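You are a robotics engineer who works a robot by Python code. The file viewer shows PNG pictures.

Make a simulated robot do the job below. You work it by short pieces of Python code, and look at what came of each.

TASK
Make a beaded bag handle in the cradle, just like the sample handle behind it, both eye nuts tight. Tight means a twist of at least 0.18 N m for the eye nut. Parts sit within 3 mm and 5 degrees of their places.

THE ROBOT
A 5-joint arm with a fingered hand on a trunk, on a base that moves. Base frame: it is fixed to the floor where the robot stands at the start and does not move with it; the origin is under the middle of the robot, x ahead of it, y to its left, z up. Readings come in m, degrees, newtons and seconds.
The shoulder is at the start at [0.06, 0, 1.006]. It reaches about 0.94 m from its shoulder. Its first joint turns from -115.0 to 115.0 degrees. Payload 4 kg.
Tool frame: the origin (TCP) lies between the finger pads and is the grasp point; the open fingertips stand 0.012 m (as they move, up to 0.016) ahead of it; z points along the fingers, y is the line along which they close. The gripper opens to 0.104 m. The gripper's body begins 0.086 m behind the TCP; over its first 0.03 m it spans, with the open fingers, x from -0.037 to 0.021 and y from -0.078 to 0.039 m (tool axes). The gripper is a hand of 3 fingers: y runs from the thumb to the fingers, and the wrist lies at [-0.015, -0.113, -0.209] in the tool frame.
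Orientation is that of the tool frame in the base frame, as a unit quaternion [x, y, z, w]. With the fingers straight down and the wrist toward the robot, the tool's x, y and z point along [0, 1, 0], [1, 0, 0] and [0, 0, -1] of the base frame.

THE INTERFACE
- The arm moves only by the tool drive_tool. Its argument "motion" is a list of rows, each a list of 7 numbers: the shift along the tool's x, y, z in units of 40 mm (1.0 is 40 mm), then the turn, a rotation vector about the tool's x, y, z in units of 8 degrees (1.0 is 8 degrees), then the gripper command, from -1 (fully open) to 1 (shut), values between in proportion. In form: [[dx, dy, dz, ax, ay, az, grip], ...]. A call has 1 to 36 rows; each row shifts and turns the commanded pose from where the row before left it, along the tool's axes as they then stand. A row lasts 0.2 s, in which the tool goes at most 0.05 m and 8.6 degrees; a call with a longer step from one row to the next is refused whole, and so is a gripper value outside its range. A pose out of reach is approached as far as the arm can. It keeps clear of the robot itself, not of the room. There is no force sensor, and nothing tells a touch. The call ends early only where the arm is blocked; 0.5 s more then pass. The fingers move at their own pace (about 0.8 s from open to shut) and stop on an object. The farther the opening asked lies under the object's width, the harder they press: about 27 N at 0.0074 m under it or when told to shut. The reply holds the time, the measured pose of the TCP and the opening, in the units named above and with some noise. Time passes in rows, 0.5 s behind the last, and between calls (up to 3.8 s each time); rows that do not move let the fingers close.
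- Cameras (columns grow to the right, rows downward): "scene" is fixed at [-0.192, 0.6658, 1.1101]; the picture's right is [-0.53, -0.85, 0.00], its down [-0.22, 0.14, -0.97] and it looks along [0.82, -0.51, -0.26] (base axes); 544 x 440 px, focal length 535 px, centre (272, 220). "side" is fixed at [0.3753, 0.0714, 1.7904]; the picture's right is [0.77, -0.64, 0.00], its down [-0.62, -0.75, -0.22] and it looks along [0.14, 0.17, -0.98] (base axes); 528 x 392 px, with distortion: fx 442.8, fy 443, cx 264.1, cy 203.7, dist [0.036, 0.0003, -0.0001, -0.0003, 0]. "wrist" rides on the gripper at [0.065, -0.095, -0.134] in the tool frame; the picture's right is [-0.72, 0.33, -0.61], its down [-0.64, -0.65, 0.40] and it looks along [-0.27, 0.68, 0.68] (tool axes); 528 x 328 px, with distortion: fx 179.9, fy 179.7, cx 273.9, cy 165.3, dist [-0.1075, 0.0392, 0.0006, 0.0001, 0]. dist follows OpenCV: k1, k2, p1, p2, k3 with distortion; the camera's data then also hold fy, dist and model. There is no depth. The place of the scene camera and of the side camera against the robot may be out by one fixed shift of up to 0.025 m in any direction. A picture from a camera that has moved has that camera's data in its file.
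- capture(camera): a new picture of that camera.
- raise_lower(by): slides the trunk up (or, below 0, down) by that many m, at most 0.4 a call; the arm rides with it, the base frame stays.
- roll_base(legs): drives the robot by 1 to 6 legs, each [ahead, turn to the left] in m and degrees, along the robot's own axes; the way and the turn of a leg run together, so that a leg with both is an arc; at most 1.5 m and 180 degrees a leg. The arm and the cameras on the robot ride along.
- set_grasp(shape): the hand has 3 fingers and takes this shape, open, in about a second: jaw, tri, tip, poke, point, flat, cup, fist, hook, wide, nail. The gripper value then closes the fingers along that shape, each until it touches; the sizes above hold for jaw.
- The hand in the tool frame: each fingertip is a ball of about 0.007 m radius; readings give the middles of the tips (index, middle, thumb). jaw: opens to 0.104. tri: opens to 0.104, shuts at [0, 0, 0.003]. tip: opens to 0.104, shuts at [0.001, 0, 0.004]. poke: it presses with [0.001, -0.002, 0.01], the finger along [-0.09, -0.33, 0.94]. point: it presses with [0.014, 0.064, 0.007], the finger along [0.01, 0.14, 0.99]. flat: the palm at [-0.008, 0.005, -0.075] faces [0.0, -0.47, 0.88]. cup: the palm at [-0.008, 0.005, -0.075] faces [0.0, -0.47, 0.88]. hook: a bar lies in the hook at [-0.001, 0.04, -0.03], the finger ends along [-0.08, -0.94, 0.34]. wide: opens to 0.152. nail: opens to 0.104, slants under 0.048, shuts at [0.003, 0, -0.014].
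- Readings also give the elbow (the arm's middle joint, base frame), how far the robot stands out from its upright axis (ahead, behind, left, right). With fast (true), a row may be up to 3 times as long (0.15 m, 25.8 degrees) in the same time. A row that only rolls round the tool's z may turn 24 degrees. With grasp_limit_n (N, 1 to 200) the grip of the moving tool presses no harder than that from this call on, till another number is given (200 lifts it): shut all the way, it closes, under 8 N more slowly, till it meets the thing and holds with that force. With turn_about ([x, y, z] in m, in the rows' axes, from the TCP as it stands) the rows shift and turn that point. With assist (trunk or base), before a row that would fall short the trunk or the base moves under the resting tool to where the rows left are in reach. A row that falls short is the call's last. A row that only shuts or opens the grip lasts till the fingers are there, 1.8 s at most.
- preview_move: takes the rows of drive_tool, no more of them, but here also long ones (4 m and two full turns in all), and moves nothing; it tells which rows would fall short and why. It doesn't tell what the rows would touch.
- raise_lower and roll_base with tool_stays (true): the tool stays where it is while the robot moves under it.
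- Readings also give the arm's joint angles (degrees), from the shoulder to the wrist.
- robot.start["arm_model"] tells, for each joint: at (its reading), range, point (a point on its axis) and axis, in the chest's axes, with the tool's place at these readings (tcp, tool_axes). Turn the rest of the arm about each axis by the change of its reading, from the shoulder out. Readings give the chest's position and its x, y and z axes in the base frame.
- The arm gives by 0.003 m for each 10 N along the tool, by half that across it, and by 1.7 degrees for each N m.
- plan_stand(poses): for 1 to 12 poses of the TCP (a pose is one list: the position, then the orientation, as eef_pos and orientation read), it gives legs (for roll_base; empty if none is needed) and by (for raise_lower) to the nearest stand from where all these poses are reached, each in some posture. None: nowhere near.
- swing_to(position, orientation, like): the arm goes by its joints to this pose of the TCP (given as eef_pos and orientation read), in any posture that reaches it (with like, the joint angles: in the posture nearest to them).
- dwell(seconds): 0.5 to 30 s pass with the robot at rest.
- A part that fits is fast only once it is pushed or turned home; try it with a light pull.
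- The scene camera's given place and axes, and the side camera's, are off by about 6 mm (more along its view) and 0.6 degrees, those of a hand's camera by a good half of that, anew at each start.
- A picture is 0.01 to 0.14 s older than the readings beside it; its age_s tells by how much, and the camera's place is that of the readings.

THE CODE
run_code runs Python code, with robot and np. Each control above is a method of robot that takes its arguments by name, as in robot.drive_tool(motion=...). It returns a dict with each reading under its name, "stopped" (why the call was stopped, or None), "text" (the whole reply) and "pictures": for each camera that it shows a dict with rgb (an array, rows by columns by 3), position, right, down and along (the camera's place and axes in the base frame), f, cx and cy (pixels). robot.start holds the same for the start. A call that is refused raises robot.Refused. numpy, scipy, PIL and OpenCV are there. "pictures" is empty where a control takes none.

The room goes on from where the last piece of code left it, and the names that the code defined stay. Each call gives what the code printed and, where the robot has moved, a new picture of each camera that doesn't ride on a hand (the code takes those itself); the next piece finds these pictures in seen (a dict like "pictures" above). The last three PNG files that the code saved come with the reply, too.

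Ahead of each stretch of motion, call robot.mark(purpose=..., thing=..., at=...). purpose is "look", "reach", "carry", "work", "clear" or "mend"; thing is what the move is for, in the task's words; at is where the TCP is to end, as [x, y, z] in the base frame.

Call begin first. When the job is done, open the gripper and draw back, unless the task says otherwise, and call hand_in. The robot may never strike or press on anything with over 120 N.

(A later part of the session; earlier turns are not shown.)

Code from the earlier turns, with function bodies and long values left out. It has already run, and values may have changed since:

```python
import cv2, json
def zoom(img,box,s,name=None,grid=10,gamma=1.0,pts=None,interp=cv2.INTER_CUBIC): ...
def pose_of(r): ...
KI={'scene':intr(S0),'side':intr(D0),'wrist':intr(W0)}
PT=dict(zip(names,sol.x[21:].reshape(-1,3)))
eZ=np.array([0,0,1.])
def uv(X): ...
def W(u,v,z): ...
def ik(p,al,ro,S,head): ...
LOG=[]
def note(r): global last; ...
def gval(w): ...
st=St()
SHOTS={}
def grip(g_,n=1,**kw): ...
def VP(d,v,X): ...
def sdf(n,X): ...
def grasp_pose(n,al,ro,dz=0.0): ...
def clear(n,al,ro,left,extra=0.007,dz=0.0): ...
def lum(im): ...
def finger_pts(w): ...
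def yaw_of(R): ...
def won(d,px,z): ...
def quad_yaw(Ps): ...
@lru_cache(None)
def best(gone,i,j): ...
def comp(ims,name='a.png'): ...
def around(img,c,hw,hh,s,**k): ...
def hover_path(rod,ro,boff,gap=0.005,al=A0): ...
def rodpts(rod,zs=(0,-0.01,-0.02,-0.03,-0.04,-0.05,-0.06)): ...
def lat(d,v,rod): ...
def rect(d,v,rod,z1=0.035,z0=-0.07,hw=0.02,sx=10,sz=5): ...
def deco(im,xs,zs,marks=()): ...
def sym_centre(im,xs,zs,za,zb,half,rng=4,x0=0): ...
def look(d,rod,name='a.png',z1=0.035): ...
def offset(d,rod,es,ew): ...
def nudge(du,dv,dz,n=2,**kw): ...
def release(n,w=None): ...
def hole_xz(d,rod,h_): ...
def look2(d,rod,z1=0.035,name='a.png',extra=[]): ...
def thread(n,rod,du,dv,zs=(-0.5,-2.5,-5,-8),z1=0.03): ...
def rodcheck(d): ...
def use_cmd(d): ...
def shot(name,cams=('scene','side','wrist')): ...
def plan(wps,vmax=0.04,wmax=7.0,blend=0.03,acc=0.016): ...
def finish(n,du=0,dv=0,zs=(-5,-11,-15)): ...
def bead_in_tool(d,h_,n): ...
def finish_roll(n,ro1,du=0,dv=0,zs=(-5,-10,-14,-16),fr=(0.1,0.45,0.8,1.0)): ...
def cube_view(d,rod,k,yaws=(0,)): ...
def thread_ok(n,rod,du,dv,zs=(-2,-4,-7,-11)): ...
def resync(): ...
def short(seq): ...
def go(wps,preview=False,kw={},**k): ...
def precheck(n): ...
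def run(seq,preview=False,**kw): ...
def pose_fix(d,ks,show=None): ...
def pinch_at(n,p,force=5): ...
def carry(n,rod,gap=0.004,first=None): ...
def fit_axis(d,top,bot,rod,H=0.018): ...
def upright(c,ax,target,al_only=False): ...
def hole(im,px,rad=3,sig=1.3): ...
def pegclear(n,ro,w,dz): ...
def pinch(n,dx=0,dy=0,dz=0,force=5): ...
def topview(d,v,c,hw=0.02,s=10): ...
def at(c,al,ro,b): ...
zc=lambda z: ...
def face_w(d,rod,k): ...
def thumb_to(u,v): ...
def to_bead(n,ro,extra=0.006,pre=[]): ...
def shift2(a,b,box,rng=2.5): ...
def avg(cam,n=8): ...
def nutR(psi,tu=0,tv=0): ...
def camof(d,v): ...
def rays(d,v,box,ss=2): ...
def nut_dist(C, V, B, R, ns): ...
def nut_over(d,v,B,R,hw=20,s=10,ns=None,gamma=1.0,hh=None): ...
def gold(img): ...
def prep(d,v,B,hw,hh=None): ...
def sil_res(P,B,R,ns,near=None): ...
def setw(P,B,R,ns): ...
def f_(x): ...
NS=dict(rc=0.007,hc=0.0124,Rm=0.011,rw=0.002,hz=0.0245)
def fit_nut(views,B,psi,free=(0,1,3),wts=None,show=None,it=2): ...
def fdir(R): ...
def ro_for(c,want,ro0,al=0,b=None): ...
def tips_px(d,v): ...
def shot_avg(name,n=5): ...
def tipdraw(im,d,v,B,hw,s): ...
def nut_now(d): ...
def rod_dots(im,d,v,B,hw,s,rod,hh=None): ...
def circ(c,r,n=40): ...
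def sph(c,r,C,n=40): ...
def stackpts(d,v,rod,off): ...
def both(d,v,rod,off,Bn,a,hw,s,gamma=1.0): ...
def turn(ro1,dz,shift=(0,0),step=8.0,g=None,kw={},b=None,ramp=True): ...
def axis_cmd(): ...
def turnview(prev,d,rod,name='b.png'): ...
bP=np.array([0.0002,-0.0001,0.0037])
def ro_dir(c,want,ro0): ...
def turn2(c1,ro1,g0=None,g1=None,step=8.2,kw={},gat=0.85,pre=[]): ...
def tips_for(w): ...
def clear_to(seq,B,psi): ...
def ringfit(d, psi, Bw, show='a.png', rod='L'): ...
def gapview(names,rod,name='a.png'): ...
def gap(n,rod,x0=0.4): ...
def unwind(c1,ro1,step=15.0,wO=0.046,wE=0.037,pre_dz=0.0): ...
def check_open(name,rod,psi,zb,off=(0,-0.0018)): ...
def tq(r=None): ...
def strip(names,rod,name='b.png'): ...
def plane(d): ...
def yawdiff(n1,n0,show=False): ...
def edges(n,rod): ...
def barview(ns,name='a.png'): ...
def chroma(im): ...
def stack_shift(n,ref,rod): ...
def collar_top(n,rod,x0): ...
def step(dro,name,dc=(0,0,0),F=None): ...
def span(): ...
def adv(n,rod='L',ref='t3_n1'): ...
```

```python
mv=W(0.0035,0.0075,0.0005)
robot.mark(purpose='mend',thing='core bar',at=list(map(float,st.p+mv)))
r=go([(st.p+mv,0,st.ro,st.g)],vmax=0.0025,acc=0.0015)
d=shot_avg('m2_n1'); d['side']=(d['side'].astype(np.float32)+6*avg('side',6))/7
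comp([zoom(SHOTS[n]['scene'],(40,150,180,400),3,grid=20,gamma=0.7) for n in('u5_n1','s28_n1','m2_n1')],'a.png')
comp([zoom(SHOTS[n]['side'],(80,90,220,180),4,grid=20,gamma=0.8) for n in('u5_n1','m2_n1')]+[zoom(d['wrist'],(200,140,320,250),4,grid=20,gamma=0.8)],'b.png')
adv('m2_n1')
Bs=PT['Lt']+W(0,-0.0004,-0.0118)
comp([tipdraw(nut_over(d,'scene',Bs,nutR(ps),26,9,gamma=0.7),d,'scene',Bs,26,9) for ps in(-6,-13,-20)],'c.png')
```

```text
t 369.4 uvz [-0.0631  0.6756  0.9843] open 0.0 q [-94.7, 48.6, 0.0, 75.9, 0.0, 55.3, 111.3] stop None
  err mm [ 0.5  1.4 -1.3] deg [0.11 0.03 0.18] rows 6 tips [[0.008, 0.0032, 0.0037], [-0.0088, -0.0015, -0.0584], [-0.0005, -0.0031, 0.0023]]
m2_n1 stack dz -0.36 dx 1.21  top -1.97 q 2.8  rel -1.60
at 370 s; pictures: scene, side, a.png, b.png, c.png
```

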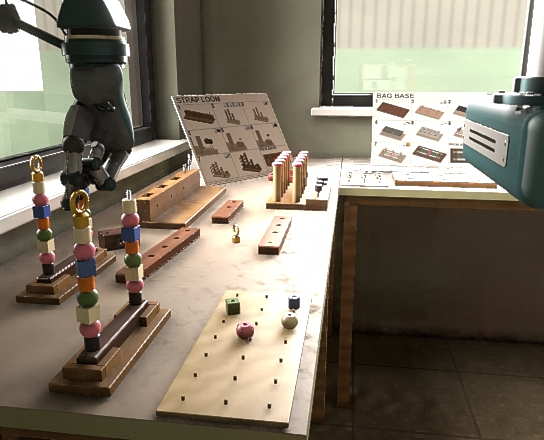

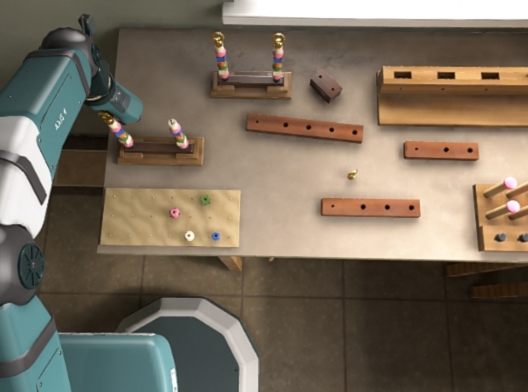

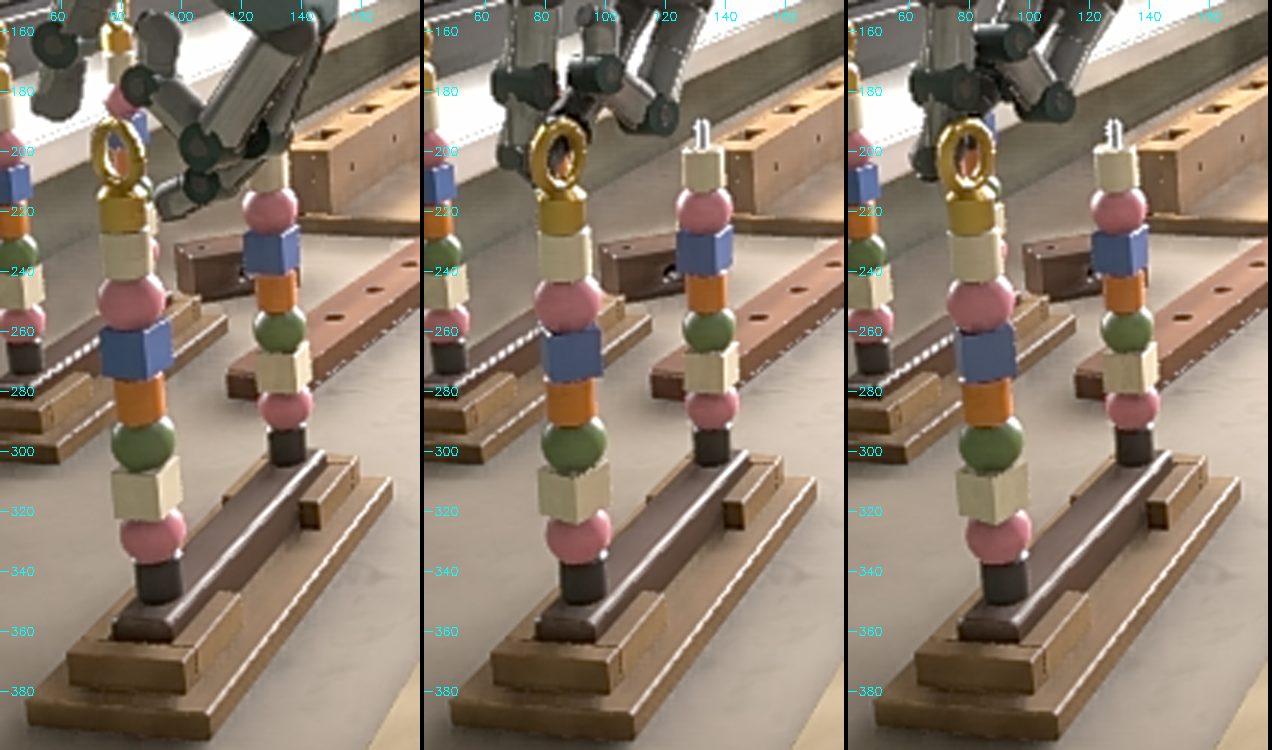

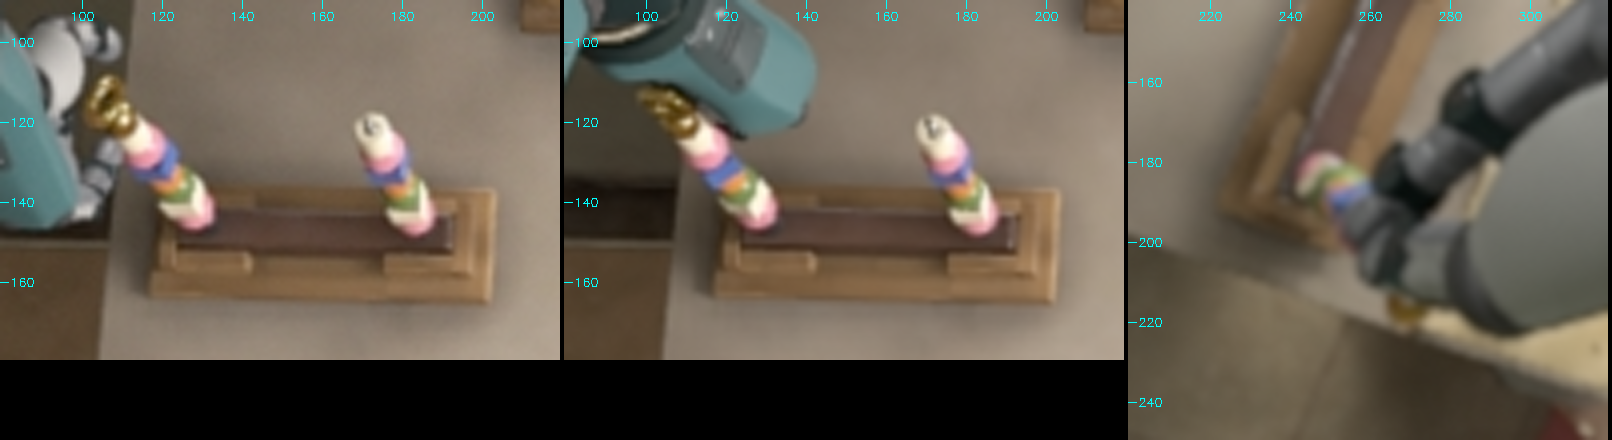

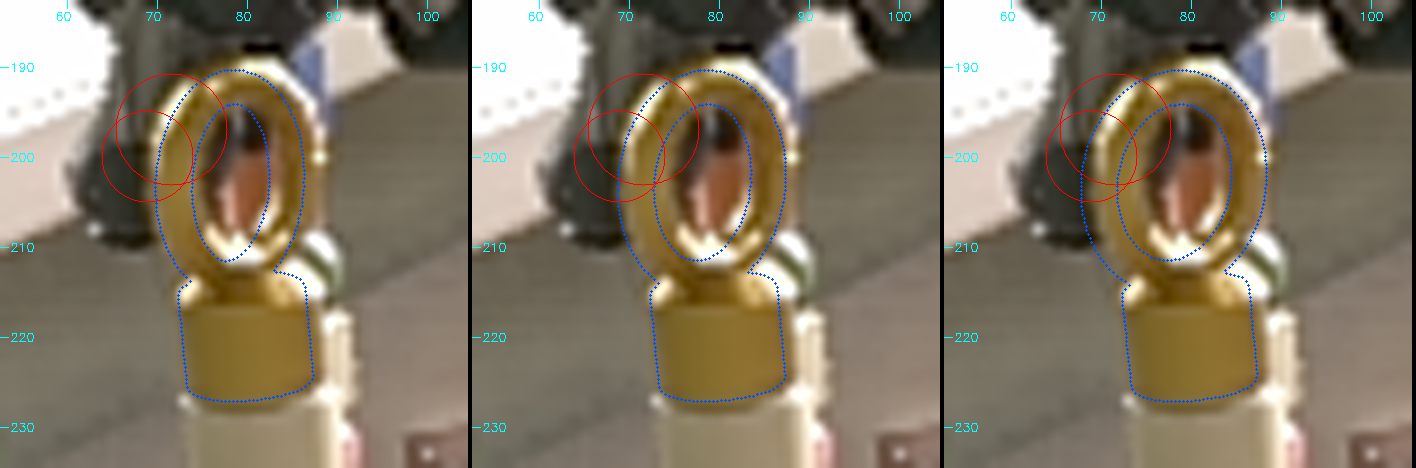

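```python
ns_=['u5_n1','s22_n1','s23_n1','s24_n1','s25_n1','s26_n1','s27_n1','s28_n1','m2_n1']
comp([zoom(SHOTS[n]['scene'],(66,222,106,352),5,grid=0,gamma=0.7) for n in ns_],'a.png')
```

```text
at 370 s; pictures: a.png
```

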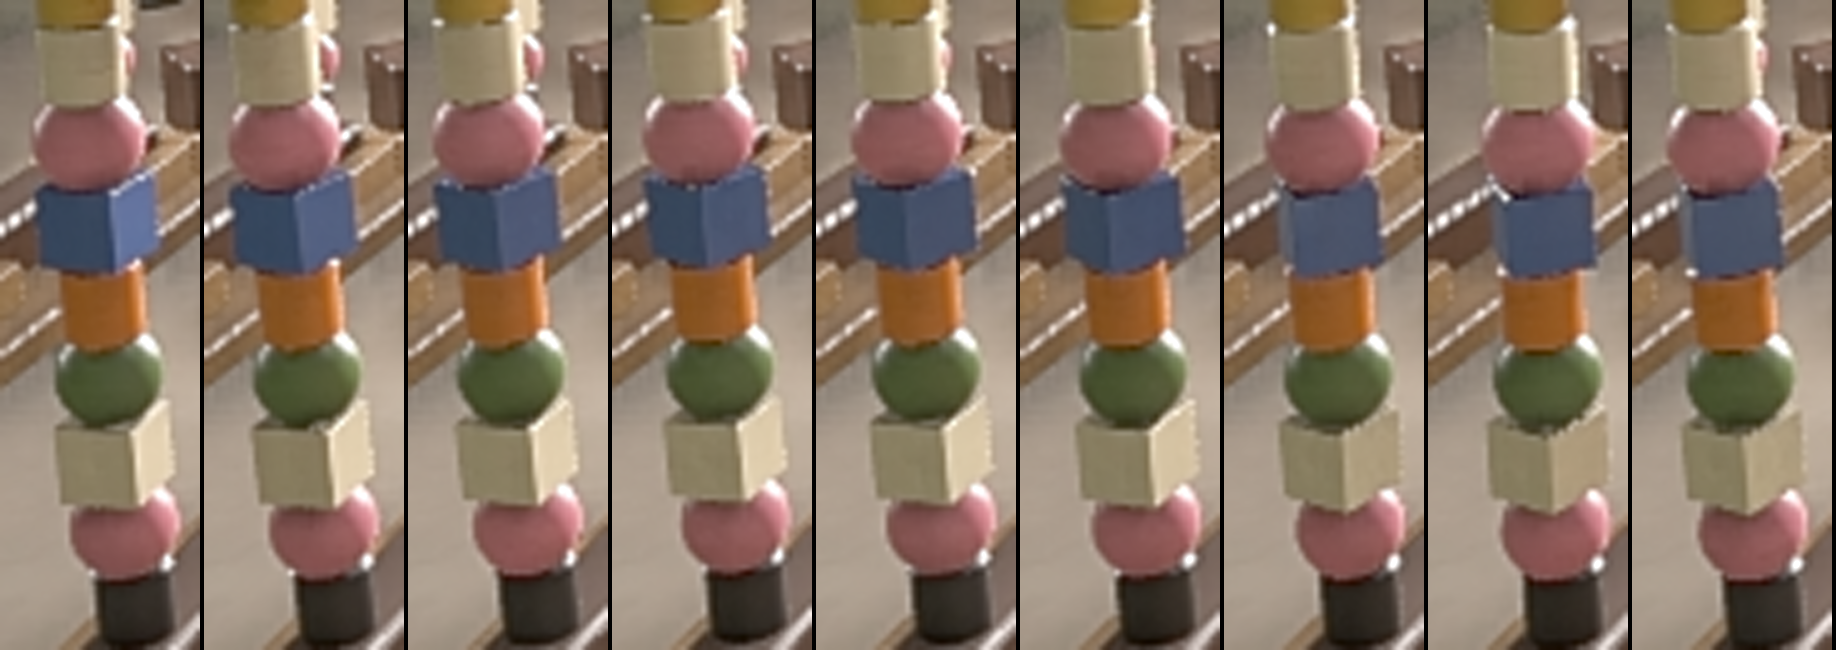

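```python
psi=-13; Bc=PT['Lt']+W(0,-0.0018,-0.0112)
cL=PT['Lt']+W(-0.0002,-0.0020,0.0160); ro_=ro_dir(cL,psi+39,70); gO=gval(0.036)
c0=st.p+st.R@bP; seq=[]
for x,y,w in ((0.0,0,0.012),(0.0,0,0.026),(0.05,0.05,0.040),(0.2,0.3,0.042),(0.37,0.6,0.042),(0.54,0.85,0.040),(0.71,1,0.036),(0.87,1,0.036),(0.97,1,0.036),(1,1,0.036)):
    ro=st.ro+(ro_-st.ro)*x; c=c0+(cL-c0)*y; seq.append((at(c,0,ro,bP),0,ro,gval(w)))
print(ro_,np.round(uv(c0-PT['Lt'])*1000,1),'\n',clear_to(seq,Bc,psi).T,short(seq))
robot.mark(purpose='reach',thing='eye nut',at=list(map(float,seq[-1][0])))
r=run(seq)
d,Bf,psi=check_open('u6_n1','L',psi,-0.0118); tq()
```

```text
68.26178235924394 [ 2.9  7.2 15.5] 
 [[-0.1  2.6  8.1  8.7  8.   6.4  4.3  5.   5.2  5.2]
 [ 1.7  5.7 10.8 10.1  9.6  9.2  8.4  8.9  9.2  9.3]] None
t 372.7 uvz [-0.0676  0.6673  0.9832] open 0.0341 q [-94.0, 52.0, 0.0, 69.5, 0.0, 58.7, 68.4] stop None
  err mm [-0.9  0.7 -2.9] deg [-0.19  0.08 -0.16] rows 10 tips [[0.0005, 0.025, 0.0043], [-0.0086, -0.004, -0.0462], [0.0001, -0.0259, 0.0033]]
nut [-0.0676  0.6637  0.9559] yaw,tilt [-20.5   0.    0. ] mse 0.333
lead 46.5 ring centre in tool [-2.3  1.7  5.8] axis [  1.   -4.1 -11.3] gap (np.float64(-14.75), np.float64(-31.75), np.float64(17.0))
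  yaw lag -0.16  q5 lag -0.14  span 50.9  tips x 0.5 0.1  fingers dir 26.0
at 373 s; pictures: scene, side, a.png
```

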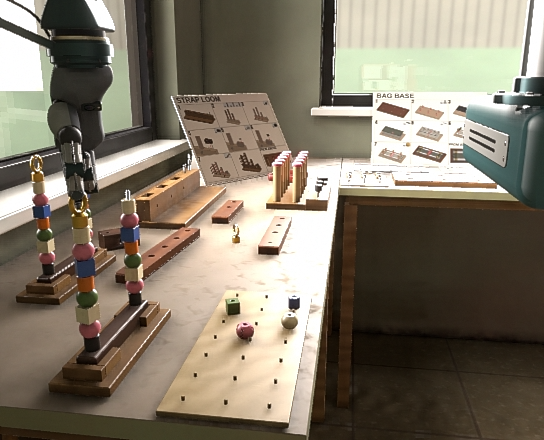

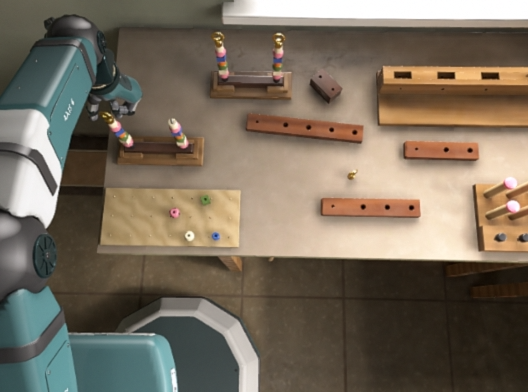

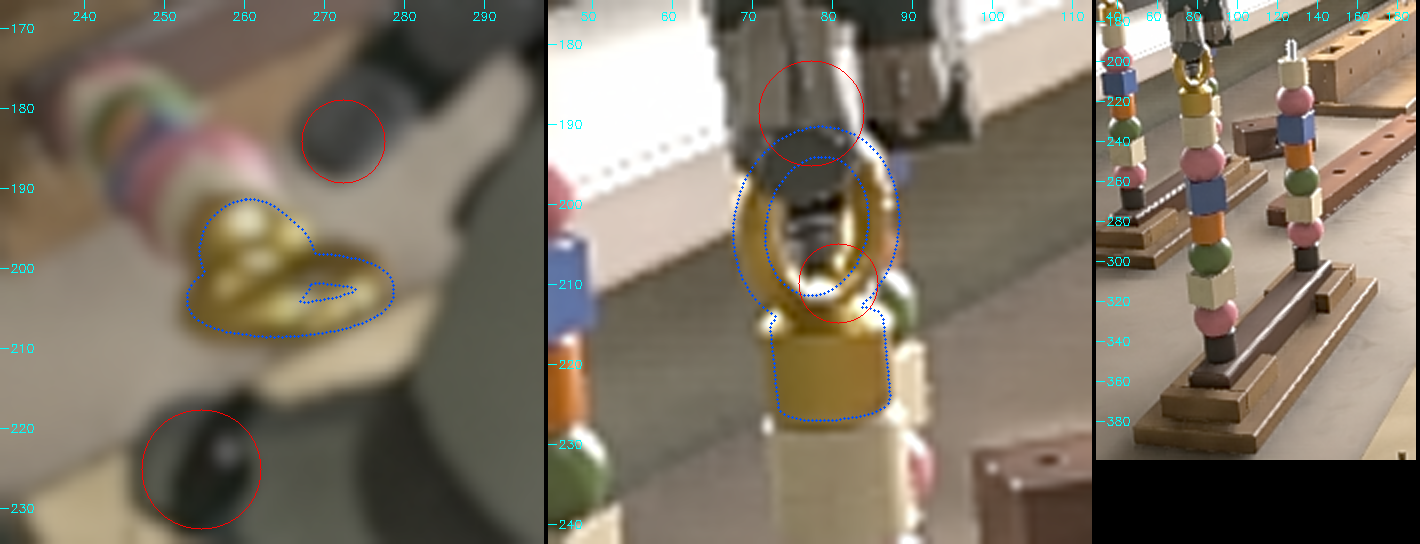

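```python
r=nudge(0.6,-1.1,2.2,n=2)
d,Bf,psi=check_open('u7_n1','L',-16,-0.0118); tq()
r=grip(gval(0.006),grasp_limit_n=6); tq()
d=shot_avg('g7_n1')
strip(['u7_n1','g7_n1'],'L')
```

```text
t 373.4 uvz [-0.0666  0.6665  0.9858] open 0.0345 q [-93.9, 51.6, 0.0, 70.0, 0.0, 58.6, 68.5] stop None
  err mm [-0.5  1.  -2.5] deg [-0.02  0.01 -0.32] rows 2 tips [[0.0005, 0.025, 0.0043], [-0.0086, -0.004, -0.0462], [0.0001, -0.0259, 0.0033]]
nut [-0.0684  0.6646  0.9559] yaw,tilt [-13.6   0.    0. ] mse 0.196
lead 39.5 ring centre in tool [0.1 2.8 7.8] axis [  0.3  -3.3 -11.3] gap (np.float64(-14.75), np.float64(-31.75), np.float64(17.0))
  yaw lag -0.32  q5 lag -0.24  span 50.9  tips x 0.5 0.1  fingers dir 26.0
t 374.5 uvz [-0.0664  0.6666  0.9855] open 0.0136 q [-93.9, 51.6, 0.0, 70.0, 0.0, 58.5, 68.4] stop None
  err mm [-0.3  1.1 -2.8] tips [[0.0012, 0.0125, 0.0041], [-0.0091, -0.0032, -0.0511], [-0.0007, -0.0174, 0.003]]
  yaw lag -0.18  q5 lag -0.14  span 29.9  tips x 1.2 -0.7  fingers dir 26.0
at 375 s; pictures: scene, side, a.png, b.png
```

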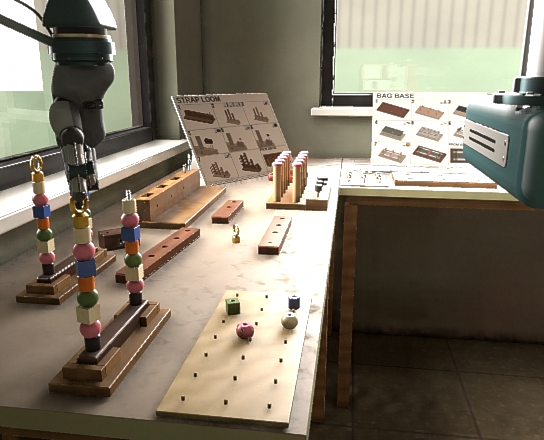

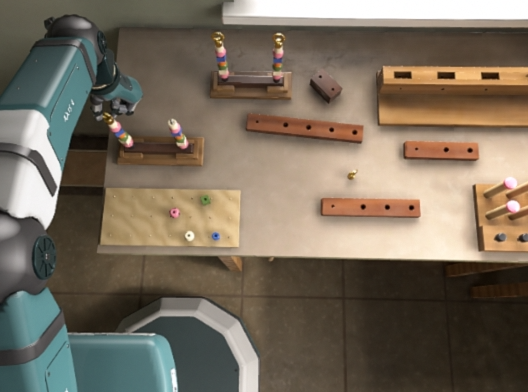

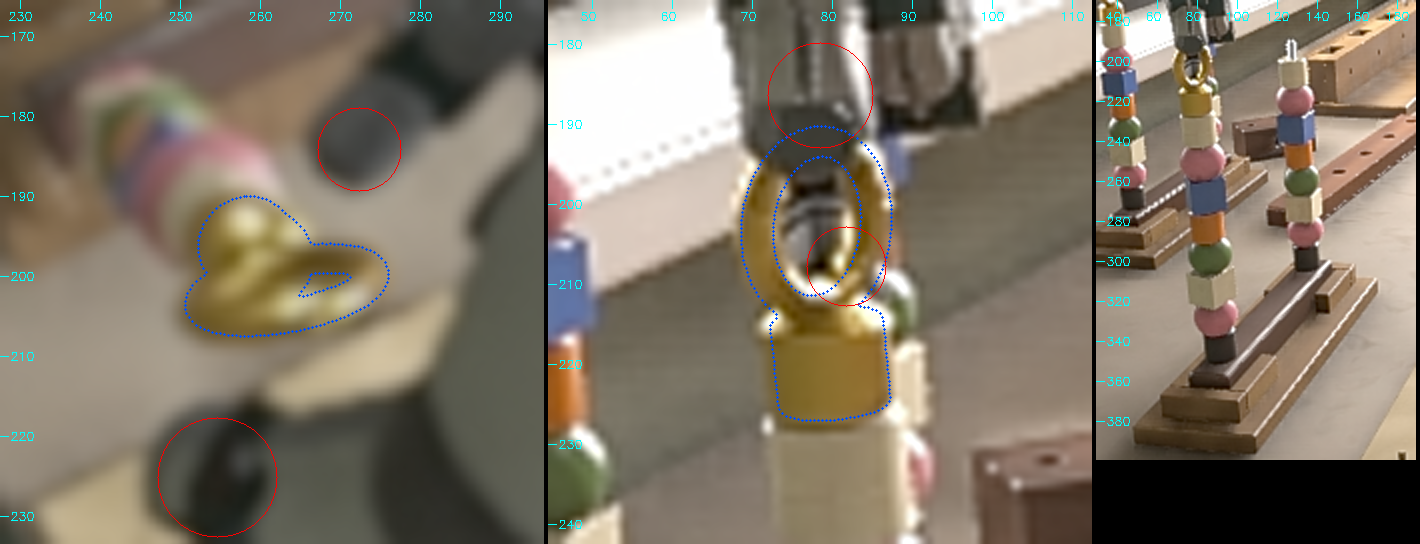

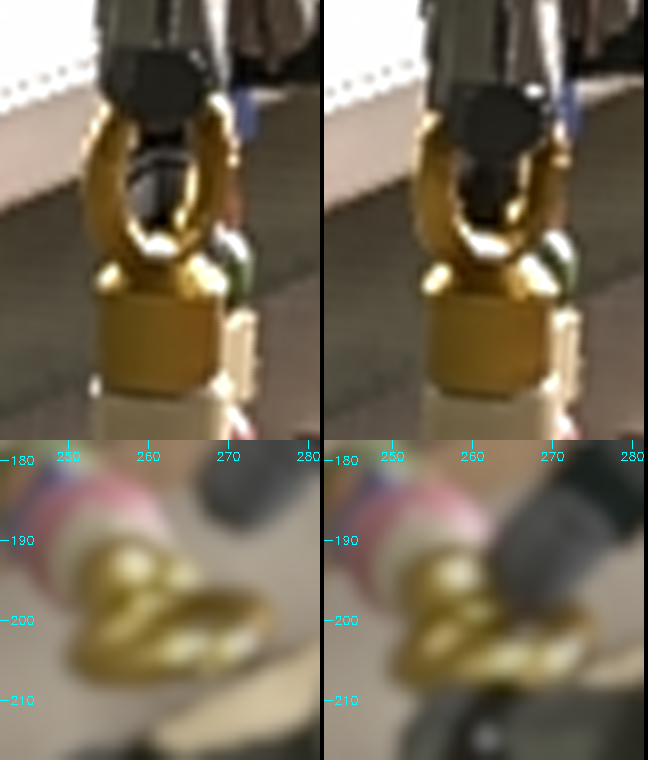

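```python
robot.mark(purpose='work',thing='eye nut',at=list(map(float,st.p)))
r=grip(gval(0.002),grasp_limit_n=22); tq()
d=shot_avg('g8_n1')
def cubes(ns,rod='L',name='c.png'):
    box=(66,222,106,352) if rod=='L' else (116,196,152,306)
    comp([zoom(SHOTS[n]['scene'],box,5 if rod=='L' else 6,grid=0,gamma=0.7) for n in ns],name)
strip(['u7_n1','g7_n1','g8_n1'],'L'); cubes(['u7_n1','g8_n1']); print(yawdiff('g8_n1','u7_n1'))
```

```text
t 375.6 uvz [-0.0672  0.6664  0.9855] open 0.0107 q [-94.0, 51.3, 0.0, 70.5, 0.0, 57.9, 68.4] stop None
  err mm [-1.1  0.9 -2.8] tips [[0.0021, 0.0058, 0.0029], [-0.0092, -0.0032, -0.0576], [-0.0054, -0.0104, 0.0011]]
  yaw lag -0.14  q5 lag -0.14  span 16.2  tips x 2.1 -5.4  fingers dir 26.0
yaw 0.16 tilt [ 0.25 -0.03] shift [-1.2 -0.2 -0.2] n 52 med 0.44
at 376 s; pictures: scene, side, b.png, c.png
```

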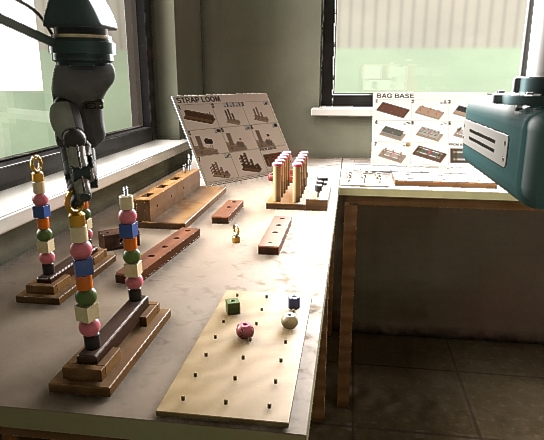

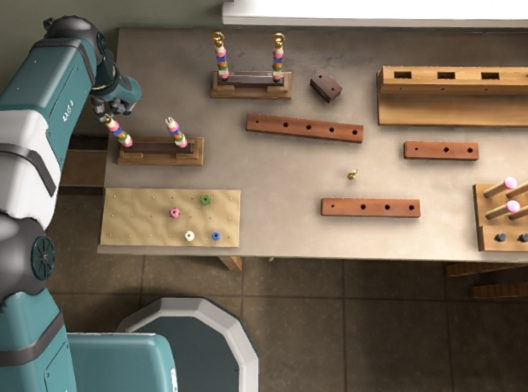

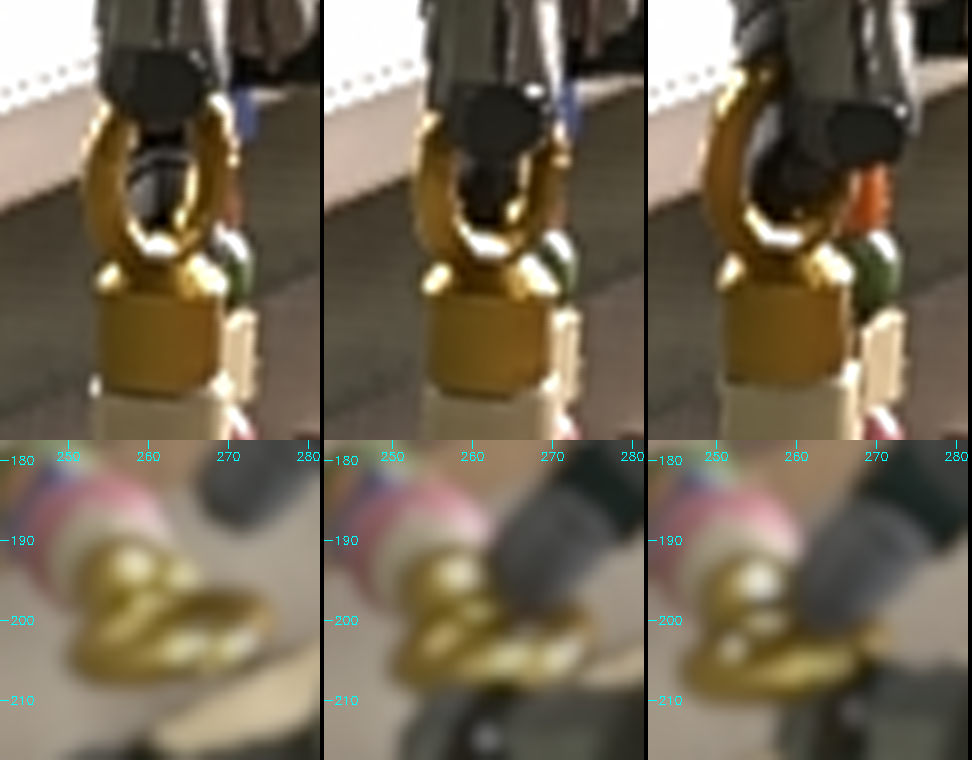

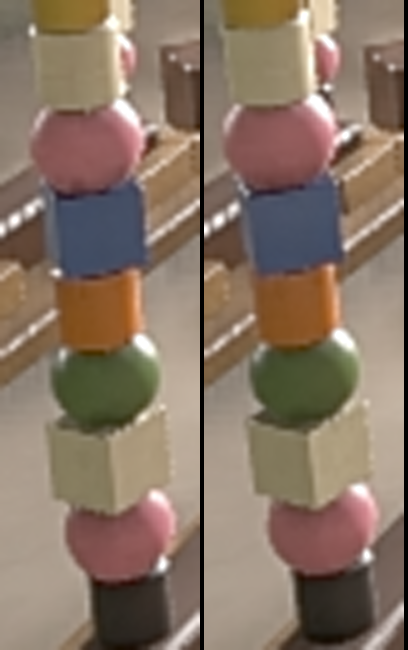

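```python
d['side']=(d['side'].astype(np.float32)+6*avg('side',6))/7
comp([zoom(SHOTS[n]['scene'],(40,150,180,400),3,grid=20,gamma=0.7) for n in('u7_n1','g8_n1')]+[zoom(d['scene'],(55,160,105,235),10,gamma=0.6)],'a.png')
comp([zoom(SHOTS[n]['side'],(80,85,220,180),4,grid=20,gamma=0.8) for n in('u7_n1','g8_n1')]+[zoom(d['wrist'],(225,160,305,235),6,grid=20,gamma=0.6)],'b.png')
adv('g8_n1'); print(last['text'])
```

```text
g8_n1 stack dz 0.80 dx -2.12  top -0.73 q 3.2  rel -1.53
t: 375.6
eef_pos: [0.3846, 0.5484, 0.9855]
orientation: [0.752, 0.578, -0.191, -0.252]
opening: 0.0107
shape: tip
fingertips: [[0.0021, 0.0058, 0.0029], [-0.0092, -0.0032, -0.0576], [-0.0054, -0.0104, 0.0011]]
joint angles: [-94.0, 51.3, 0.0, 70.5, 0.0, 57.9, 68.4]
elbow: [0.2241, 0.2675, 1.3739]
joints allow a turn about the tool's z of: [0.0, 0.0]
trunk travel left (down, up): [-0.707, 0.283]
robot x, y, heading: [0.0068, 0.0715, -40.3]
stands out: [0.286, 0.286, 0.686, 0.326]
chest position: [0.0064, 0.0732, 1.193]
chest axes: [[0.76, -0.6499, 0.0], [0.6499, 0.76, -0.0004], [0.0003, 0.0003, 1.0]]
at 376 s; pictures: a.png, b.png
```

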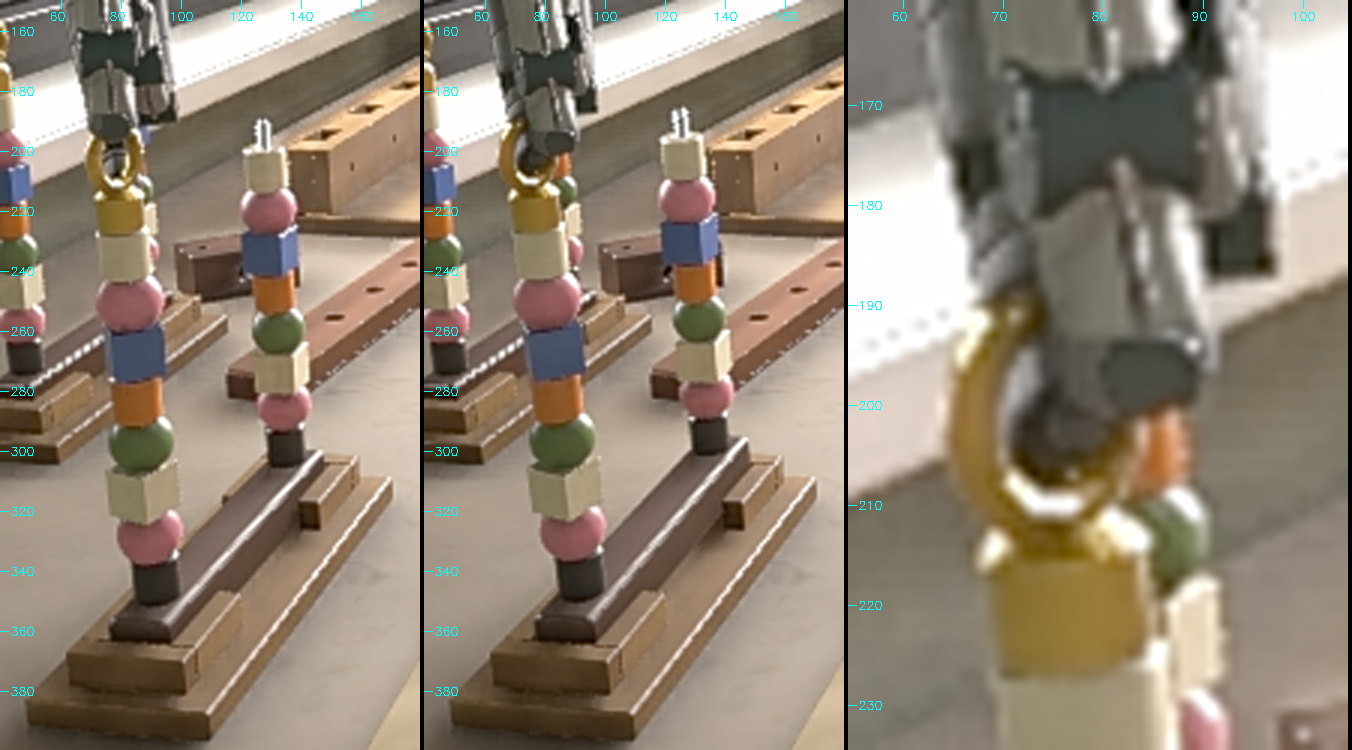

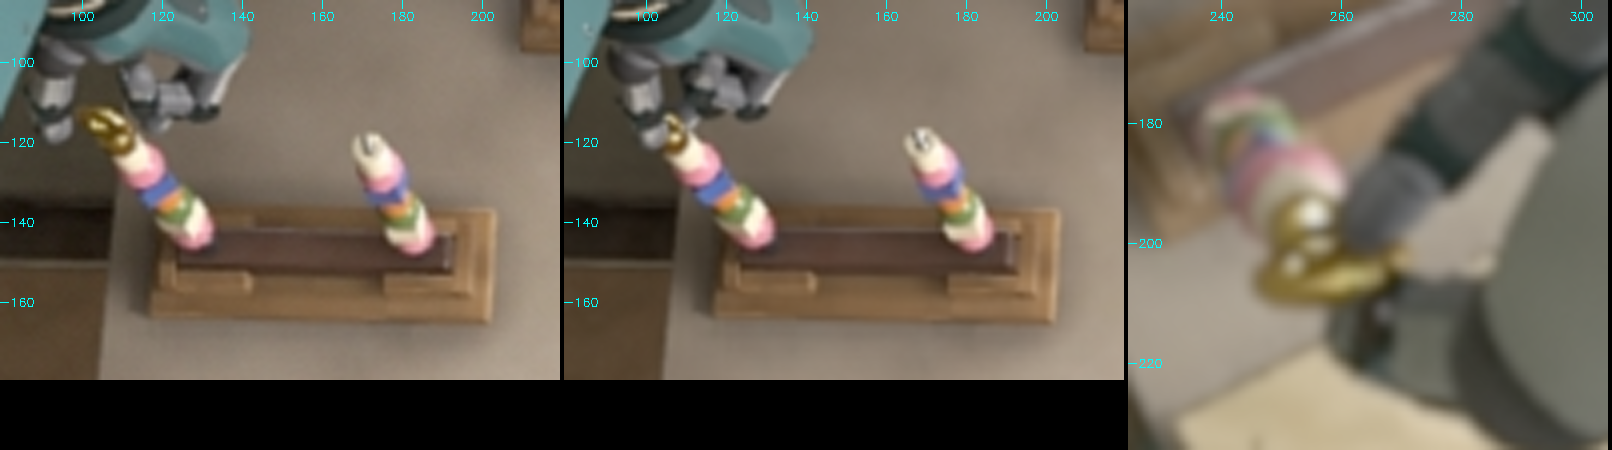

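```python
mv=W(0.0042,-0.0005,-0.0008)
robot.mark(purpose='mend',thing='core bar',at=list(map(float,st.p+mv)))
p0=st.p.copy(); gO=gval(0.040)
seq=[(p0+mv*x,0,st.ro,st.g) for x in(0.3,0.7,1,1)]+[(p0+mv,0,st.ro,gO)]
r=run(seq)
d=shot_avg('m3_n1')
Bf,a=fit_nut([(d,'wrist',26)],PT['Lt']+W(0,-0.0025,-0.0105),-14); print(np.round(uv(Bf-PT['Lt'])*1000,1))
comp([zoom(SHOTS[n]['scene'],(40,150,180,400),3,grid=20,gamma=0.7) for n in('u7_n1','m3_n1')]+[nut_over(d,'wrist',Bf,nutR(a[0]),34,9,gamma=0.7)],'a.png'); adv('m3_n1')
print([ (l['opening'],l['fingertips']) for l in LOG if l.get('shape')=='jaw'][:14:2])
```

```text
t 377.8 uvz [-0.0632  0.6661  0.9865] open 0.0385 q [-93.6, 51.3, 0.0, 70.5, 0.0, 58.3, 68.4] stop None
  err mm [-1.3  1.  -1. ] deg [-0.11 -0.05 -0.23] rows 5 tips [[-0.0001, 0.0272, 0.0044], [-0.0092, -0.0042, -0.0477], [0.0003, -0.0271, 0.0029]]
nut [-0.0684  0.6651  0.9567] yaw,tilt [-16.1   0.    0. ] mse 0.263
[  0.3  -2.7 -10.5]
m3_n1 stack dz -0.39 dx 0.97  top -1.99 q 3.0  rel -1.60
[(0.1039, [[0.0059, 0.0585, 0.0035], [-0.0113, 0.0589, 0.0039], [0.0008, -0.0587, 0.0018]]), (0.0488, [[0.0064, 0.0313, 0.0034], [-0.0114, 0.0311, 0.0035], [-0.0001, -0.0319, 0.0031]]), (0.0169, [[0.0063, 0.016, 0.0041], [-0.011, 0.0163, 0.0041], [-0.0004, -0.016, 0.003]]), (0.0156, [[0.0083, 0.0148, 0.0044], [-0.011, 0.0163, 0.0041], [0.0003, -0.0166, 0.0024]]), (0.0162, [[0.0059, 0.0151, 0.0039], [-0.0109, 0.0162, 0.0044], [-0.0018, -0.0171, 0.0025]]), (0.0176, [[0.006, 0.0157, 0.0036], [-0.0105, 0.0157, 0.004], [-0.0009, -0.0174, 0.0027]]), (0.038, [[0.0058, 0.0265, 0.0036], [-0.0105, 0.0268, 0.0039], [-0.0001, -0.0282, 0.0031]])]
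at 378 s; pictures: scene, side, a.png
```

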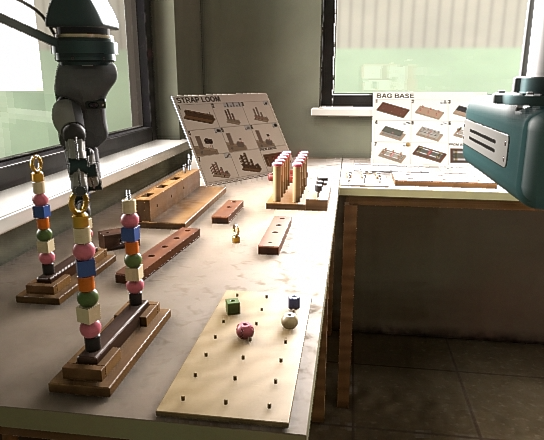

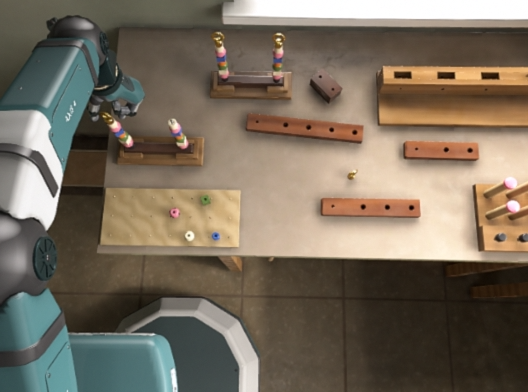

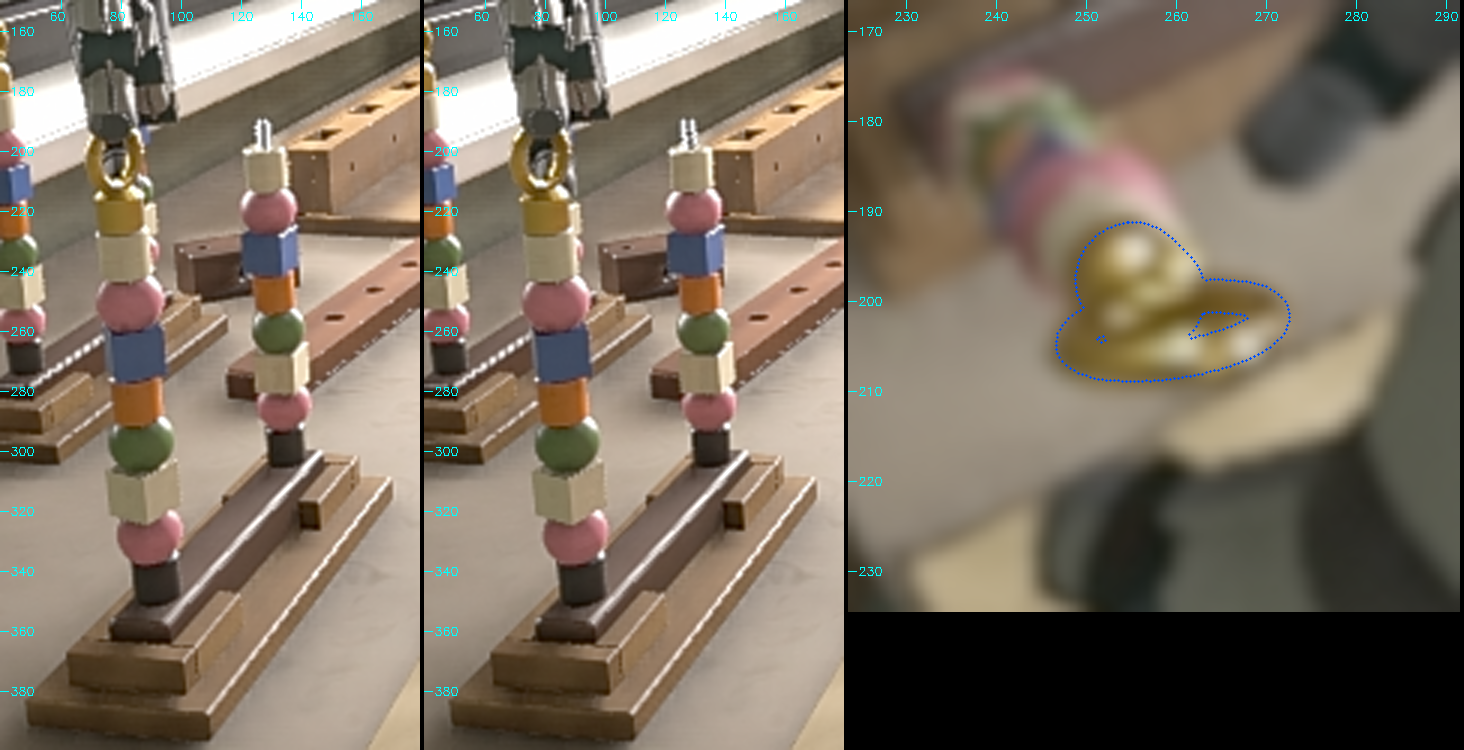

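```python
bJ=np.array([-0.0035,-0.0005,0.0035]); ALJ=18
cJ=PT['Lt']+W(0.0003,-0.0020,0.0127+0.008+0.001)
roJ=ro_for(cJ,80,20,ALJ,bJ); pJ=at(cJ,ALJ,roJ,bJ); print(roJ,np.round(uv(pJ),4),ik(pJ,ALJ,roJ,st.S,-40.3))
robot.mark(purpose='reach',thing='eye nut',at=list(map(float,pJ)))
r=go([(st.p+eZ*0.03,0,st.ro,gval(0.05),0.012),(pJ+eZ*0.03,ALJ,roJ,gval(0.07))],wmax=7.4,acc=0.014)
r=note(robot.set_grasp(shape='jaw')); st.g=-1
print(r['text'])
```

```text
18.774495671634384 [-0.0711  0.6681  0.9924] [-95.4  44.4  82.9  34.7  18.8]
t 380.7 uvz [-0.0716  0.6691  1.0212] open 0.0736 q [-95.6, 42.1, 0.0, 81.7, 0.0, 38.3, 18.9] stop None
  err mm [-0.5  1.  -1.2] deg [-0.19  0.1  -0.02] rows 12 tips [[0.0004, 0.0421, 0.0035], [-0.0091, -0.0039, -0.047], [0.0001, -0.0434, 0.0032]]
t 381.6 uvz [-0.0715  0.6692  1.0211] open 0.0967 q [-95.6, 42.1, 0.0, 81.7, 0.0, 38.3, 18.9] stop None
t: 381.6
eef_pos: [0.3831, 0.5533, 1.0211]
orientation: [0.432, 0.884, -0.134, -0.121]
opening: 0.0967
shape: jaw
fingertips: [[0.0058, 0.0594, 0.0028], [-0.0112, 0.0535, 0.0052], [0.0007, -0.0589, 0.0024]]
joint angles: [-95.6, 42.1, 0.0, 81.7, 0.0, 38.3, 18.9]
elbow: [0.198, 0.2438, 1.4206]
trunk travel left (down, up): [-0.707, 0.283]
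robot x, y, heading: [0.0068, 0.0715, -40.3]
stands out: [0.286, 0.286, 0.691, 0.326]
chest position: [0.0062, 0.0731, 1.1931]
chest axes: [[0.76, -0.6499, 0.0], [0.6499, 0.76, -0.0003], [0.0002, 0.0002, 1.0]]
at 382 s; pictures: scene, side
```

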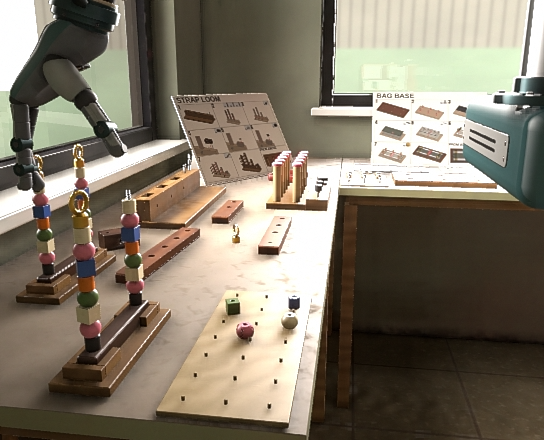

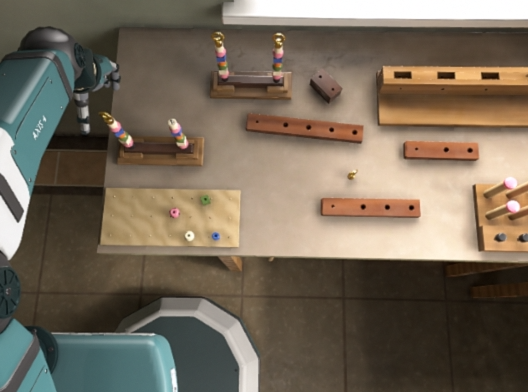

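```python
seq=plan([(pJ,ALJ,roJ,gval(0.018))],vmax=0.012,acc=0.006); n=len(seq)
seq=[(s_[0],s_[1],s_[2],gval(max(0.018,0.07-0.026*i))) for i,s_ in enumerate(seq)]
r=run(seq)
def tips3(im,d,v,B,hw,s):
    c=VP(d,v,B+eZ*0.018)[0]; x0=int(round(c[0]))-hw; y0=int(round(c[1]))-hw; p,R=d['cmd']; C=camof(d,v)[1]
    for t,col in zip(np.array(d['r']['fingertips']),((255,0,0),(255,0,255),(255,255,0))):
        X=p+R@t; q=VP(d,v,X)[0]; rr=KI[v][0]*0.0065/np.linalg.norm(X-C)
        cv2.circle(im,(int((q[0]-x0+.5)*s),int((q[1]-y0+.5)*s)),int(rr*s),col,1)
    return im
def check_jaw(name,rod,psi,zb=-0.0118,fit=True):
    d=shot_avg(name); Bs=PT[rod+'t']+W(0,-0.0008,zb); e=pose_of(last)[0]-st.p; Bw=Bs-e
    Bf,a=fit_nut([(d,'wrist',24)],Bw,psi) if fit else (Bw,(psi,))
    Rn=nutR(a[0]); print('tips in ring frame (s, normal, h):',[np.round(Rn.T@(st.p+st.R@t-Bf-eZ*NS['hz'])*1000,1).tolist() for t in np.array(last['fingertips'])])
    comp([tips3(nut_over(d,'wrist',Bf,nutR(a[0]),34,9,gamma=0.7),d,'wrist',Bf,34,9),tips3(nut_over(d,'scene',Bs,nutR(a[0]),34,9,gamma=0.7),d,'scene',Bs,34,9),zoom(d['scene'],(30,170,190,400),2,grid=20,gamma=0.7)],'a.png')
    return d,Bf,a[0]
d,Bf,psi=check_jaw('j0_n1','L',-15); tq()
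```

```text
t 383.4 uvz [-0.0723  0.6699  0.9923] open 0.0221 q [-95.6, 44.7, 0.0, 82.3, 0.0, 35.1, 18.9] stop None
  err mm [-1.2  1.8 -0.1] deg [-0.16 -0.05 -0.21] rows 6 tips [[0.006, 0.0118, 0.0034], [-0.0109, 0.0176, 0.0024], [0.0005, -0.0116, 0.0009]]
nut [-0.076   0.6674  0.9555] yaw,tilt [13.5  0.   0. ] mse 0.39
tips in ring frame (s, normal, h): [[3.2, 11.4, 5.8], [20.8, 9.4, 3.1], [-0.1, -10.5, 15.5]]
  yaw lag -0.21  q5 lag -0.13  span 23.4  tips x 6.0 0.5  fingers dir 80.0
at 384 s; pictures: scene, side, a.png
```

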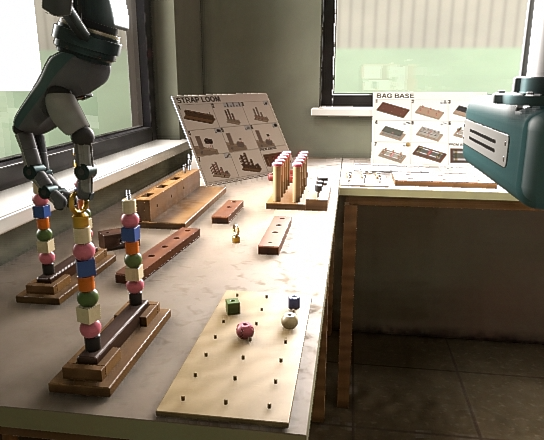

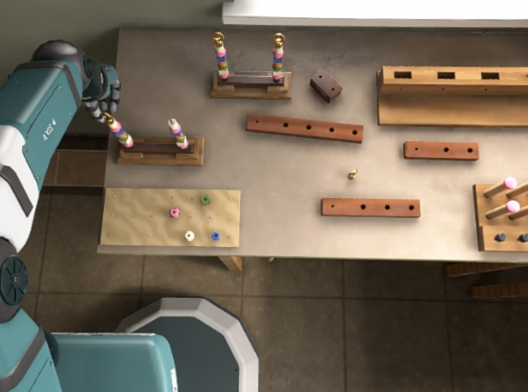

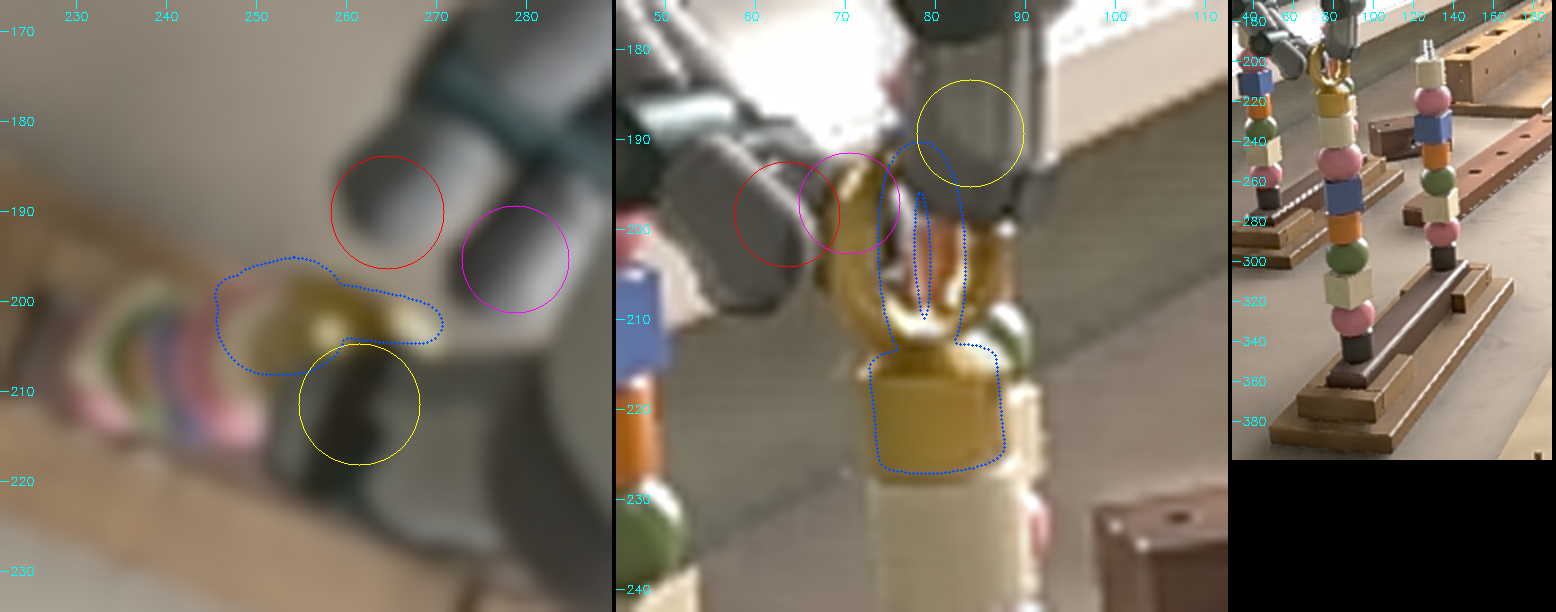

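```python
def jawview(d,rod,psi,zb=-0.0118,off=(0,-0.0008),name='a.png'):
    Bs=PT[rod+'t']+W(off[0],off[1],zb); pm=np.array(d['r0']['eef_pos']) if 'r0' in d else pose_of(last)[0]; p,R=d['cmd']; Bw=Bs-(pm-p)+W(0,-0.0005,0.001)
    Rn=nutR(psi); print('tips in ring frame (s, normal, h):',[np.round(Rn.T@(pm+R@t-Bs-eZ*NS['hz'])*1000,1).tolist() for t in np.array(d['r']['fingertips'])])
    dd=dict(d); dd['cmd']=(pm,R)
    comp([tips3(nut_over(d,'wrist',Bw,Rn,34,9,gamma=0.7),d,'wrist',Bw,34,9),tips3(nut_over(d,'scene',Bs,Rn,34,9,gamma=0.7),dd,'scene',Bs,34,9),tips3(nut_over(d,'side',Bs,Rn,20,15,gamma=0.8),dd,'side',Bs,20,15)],name)
d=shot_avg('j0_n1'); d['side']=(d['side'].astype(np.float32)+6*avg('side',6))/7
jawview(d,'L',-15)
```

```text
tips in ring frame (s, normal, h): [[-11.4, 11.4, 5.8], [5.0, 18.0, 3.1], [-3.8, -9.4, 15.5]]
at 384 s; pictures: a.png
```

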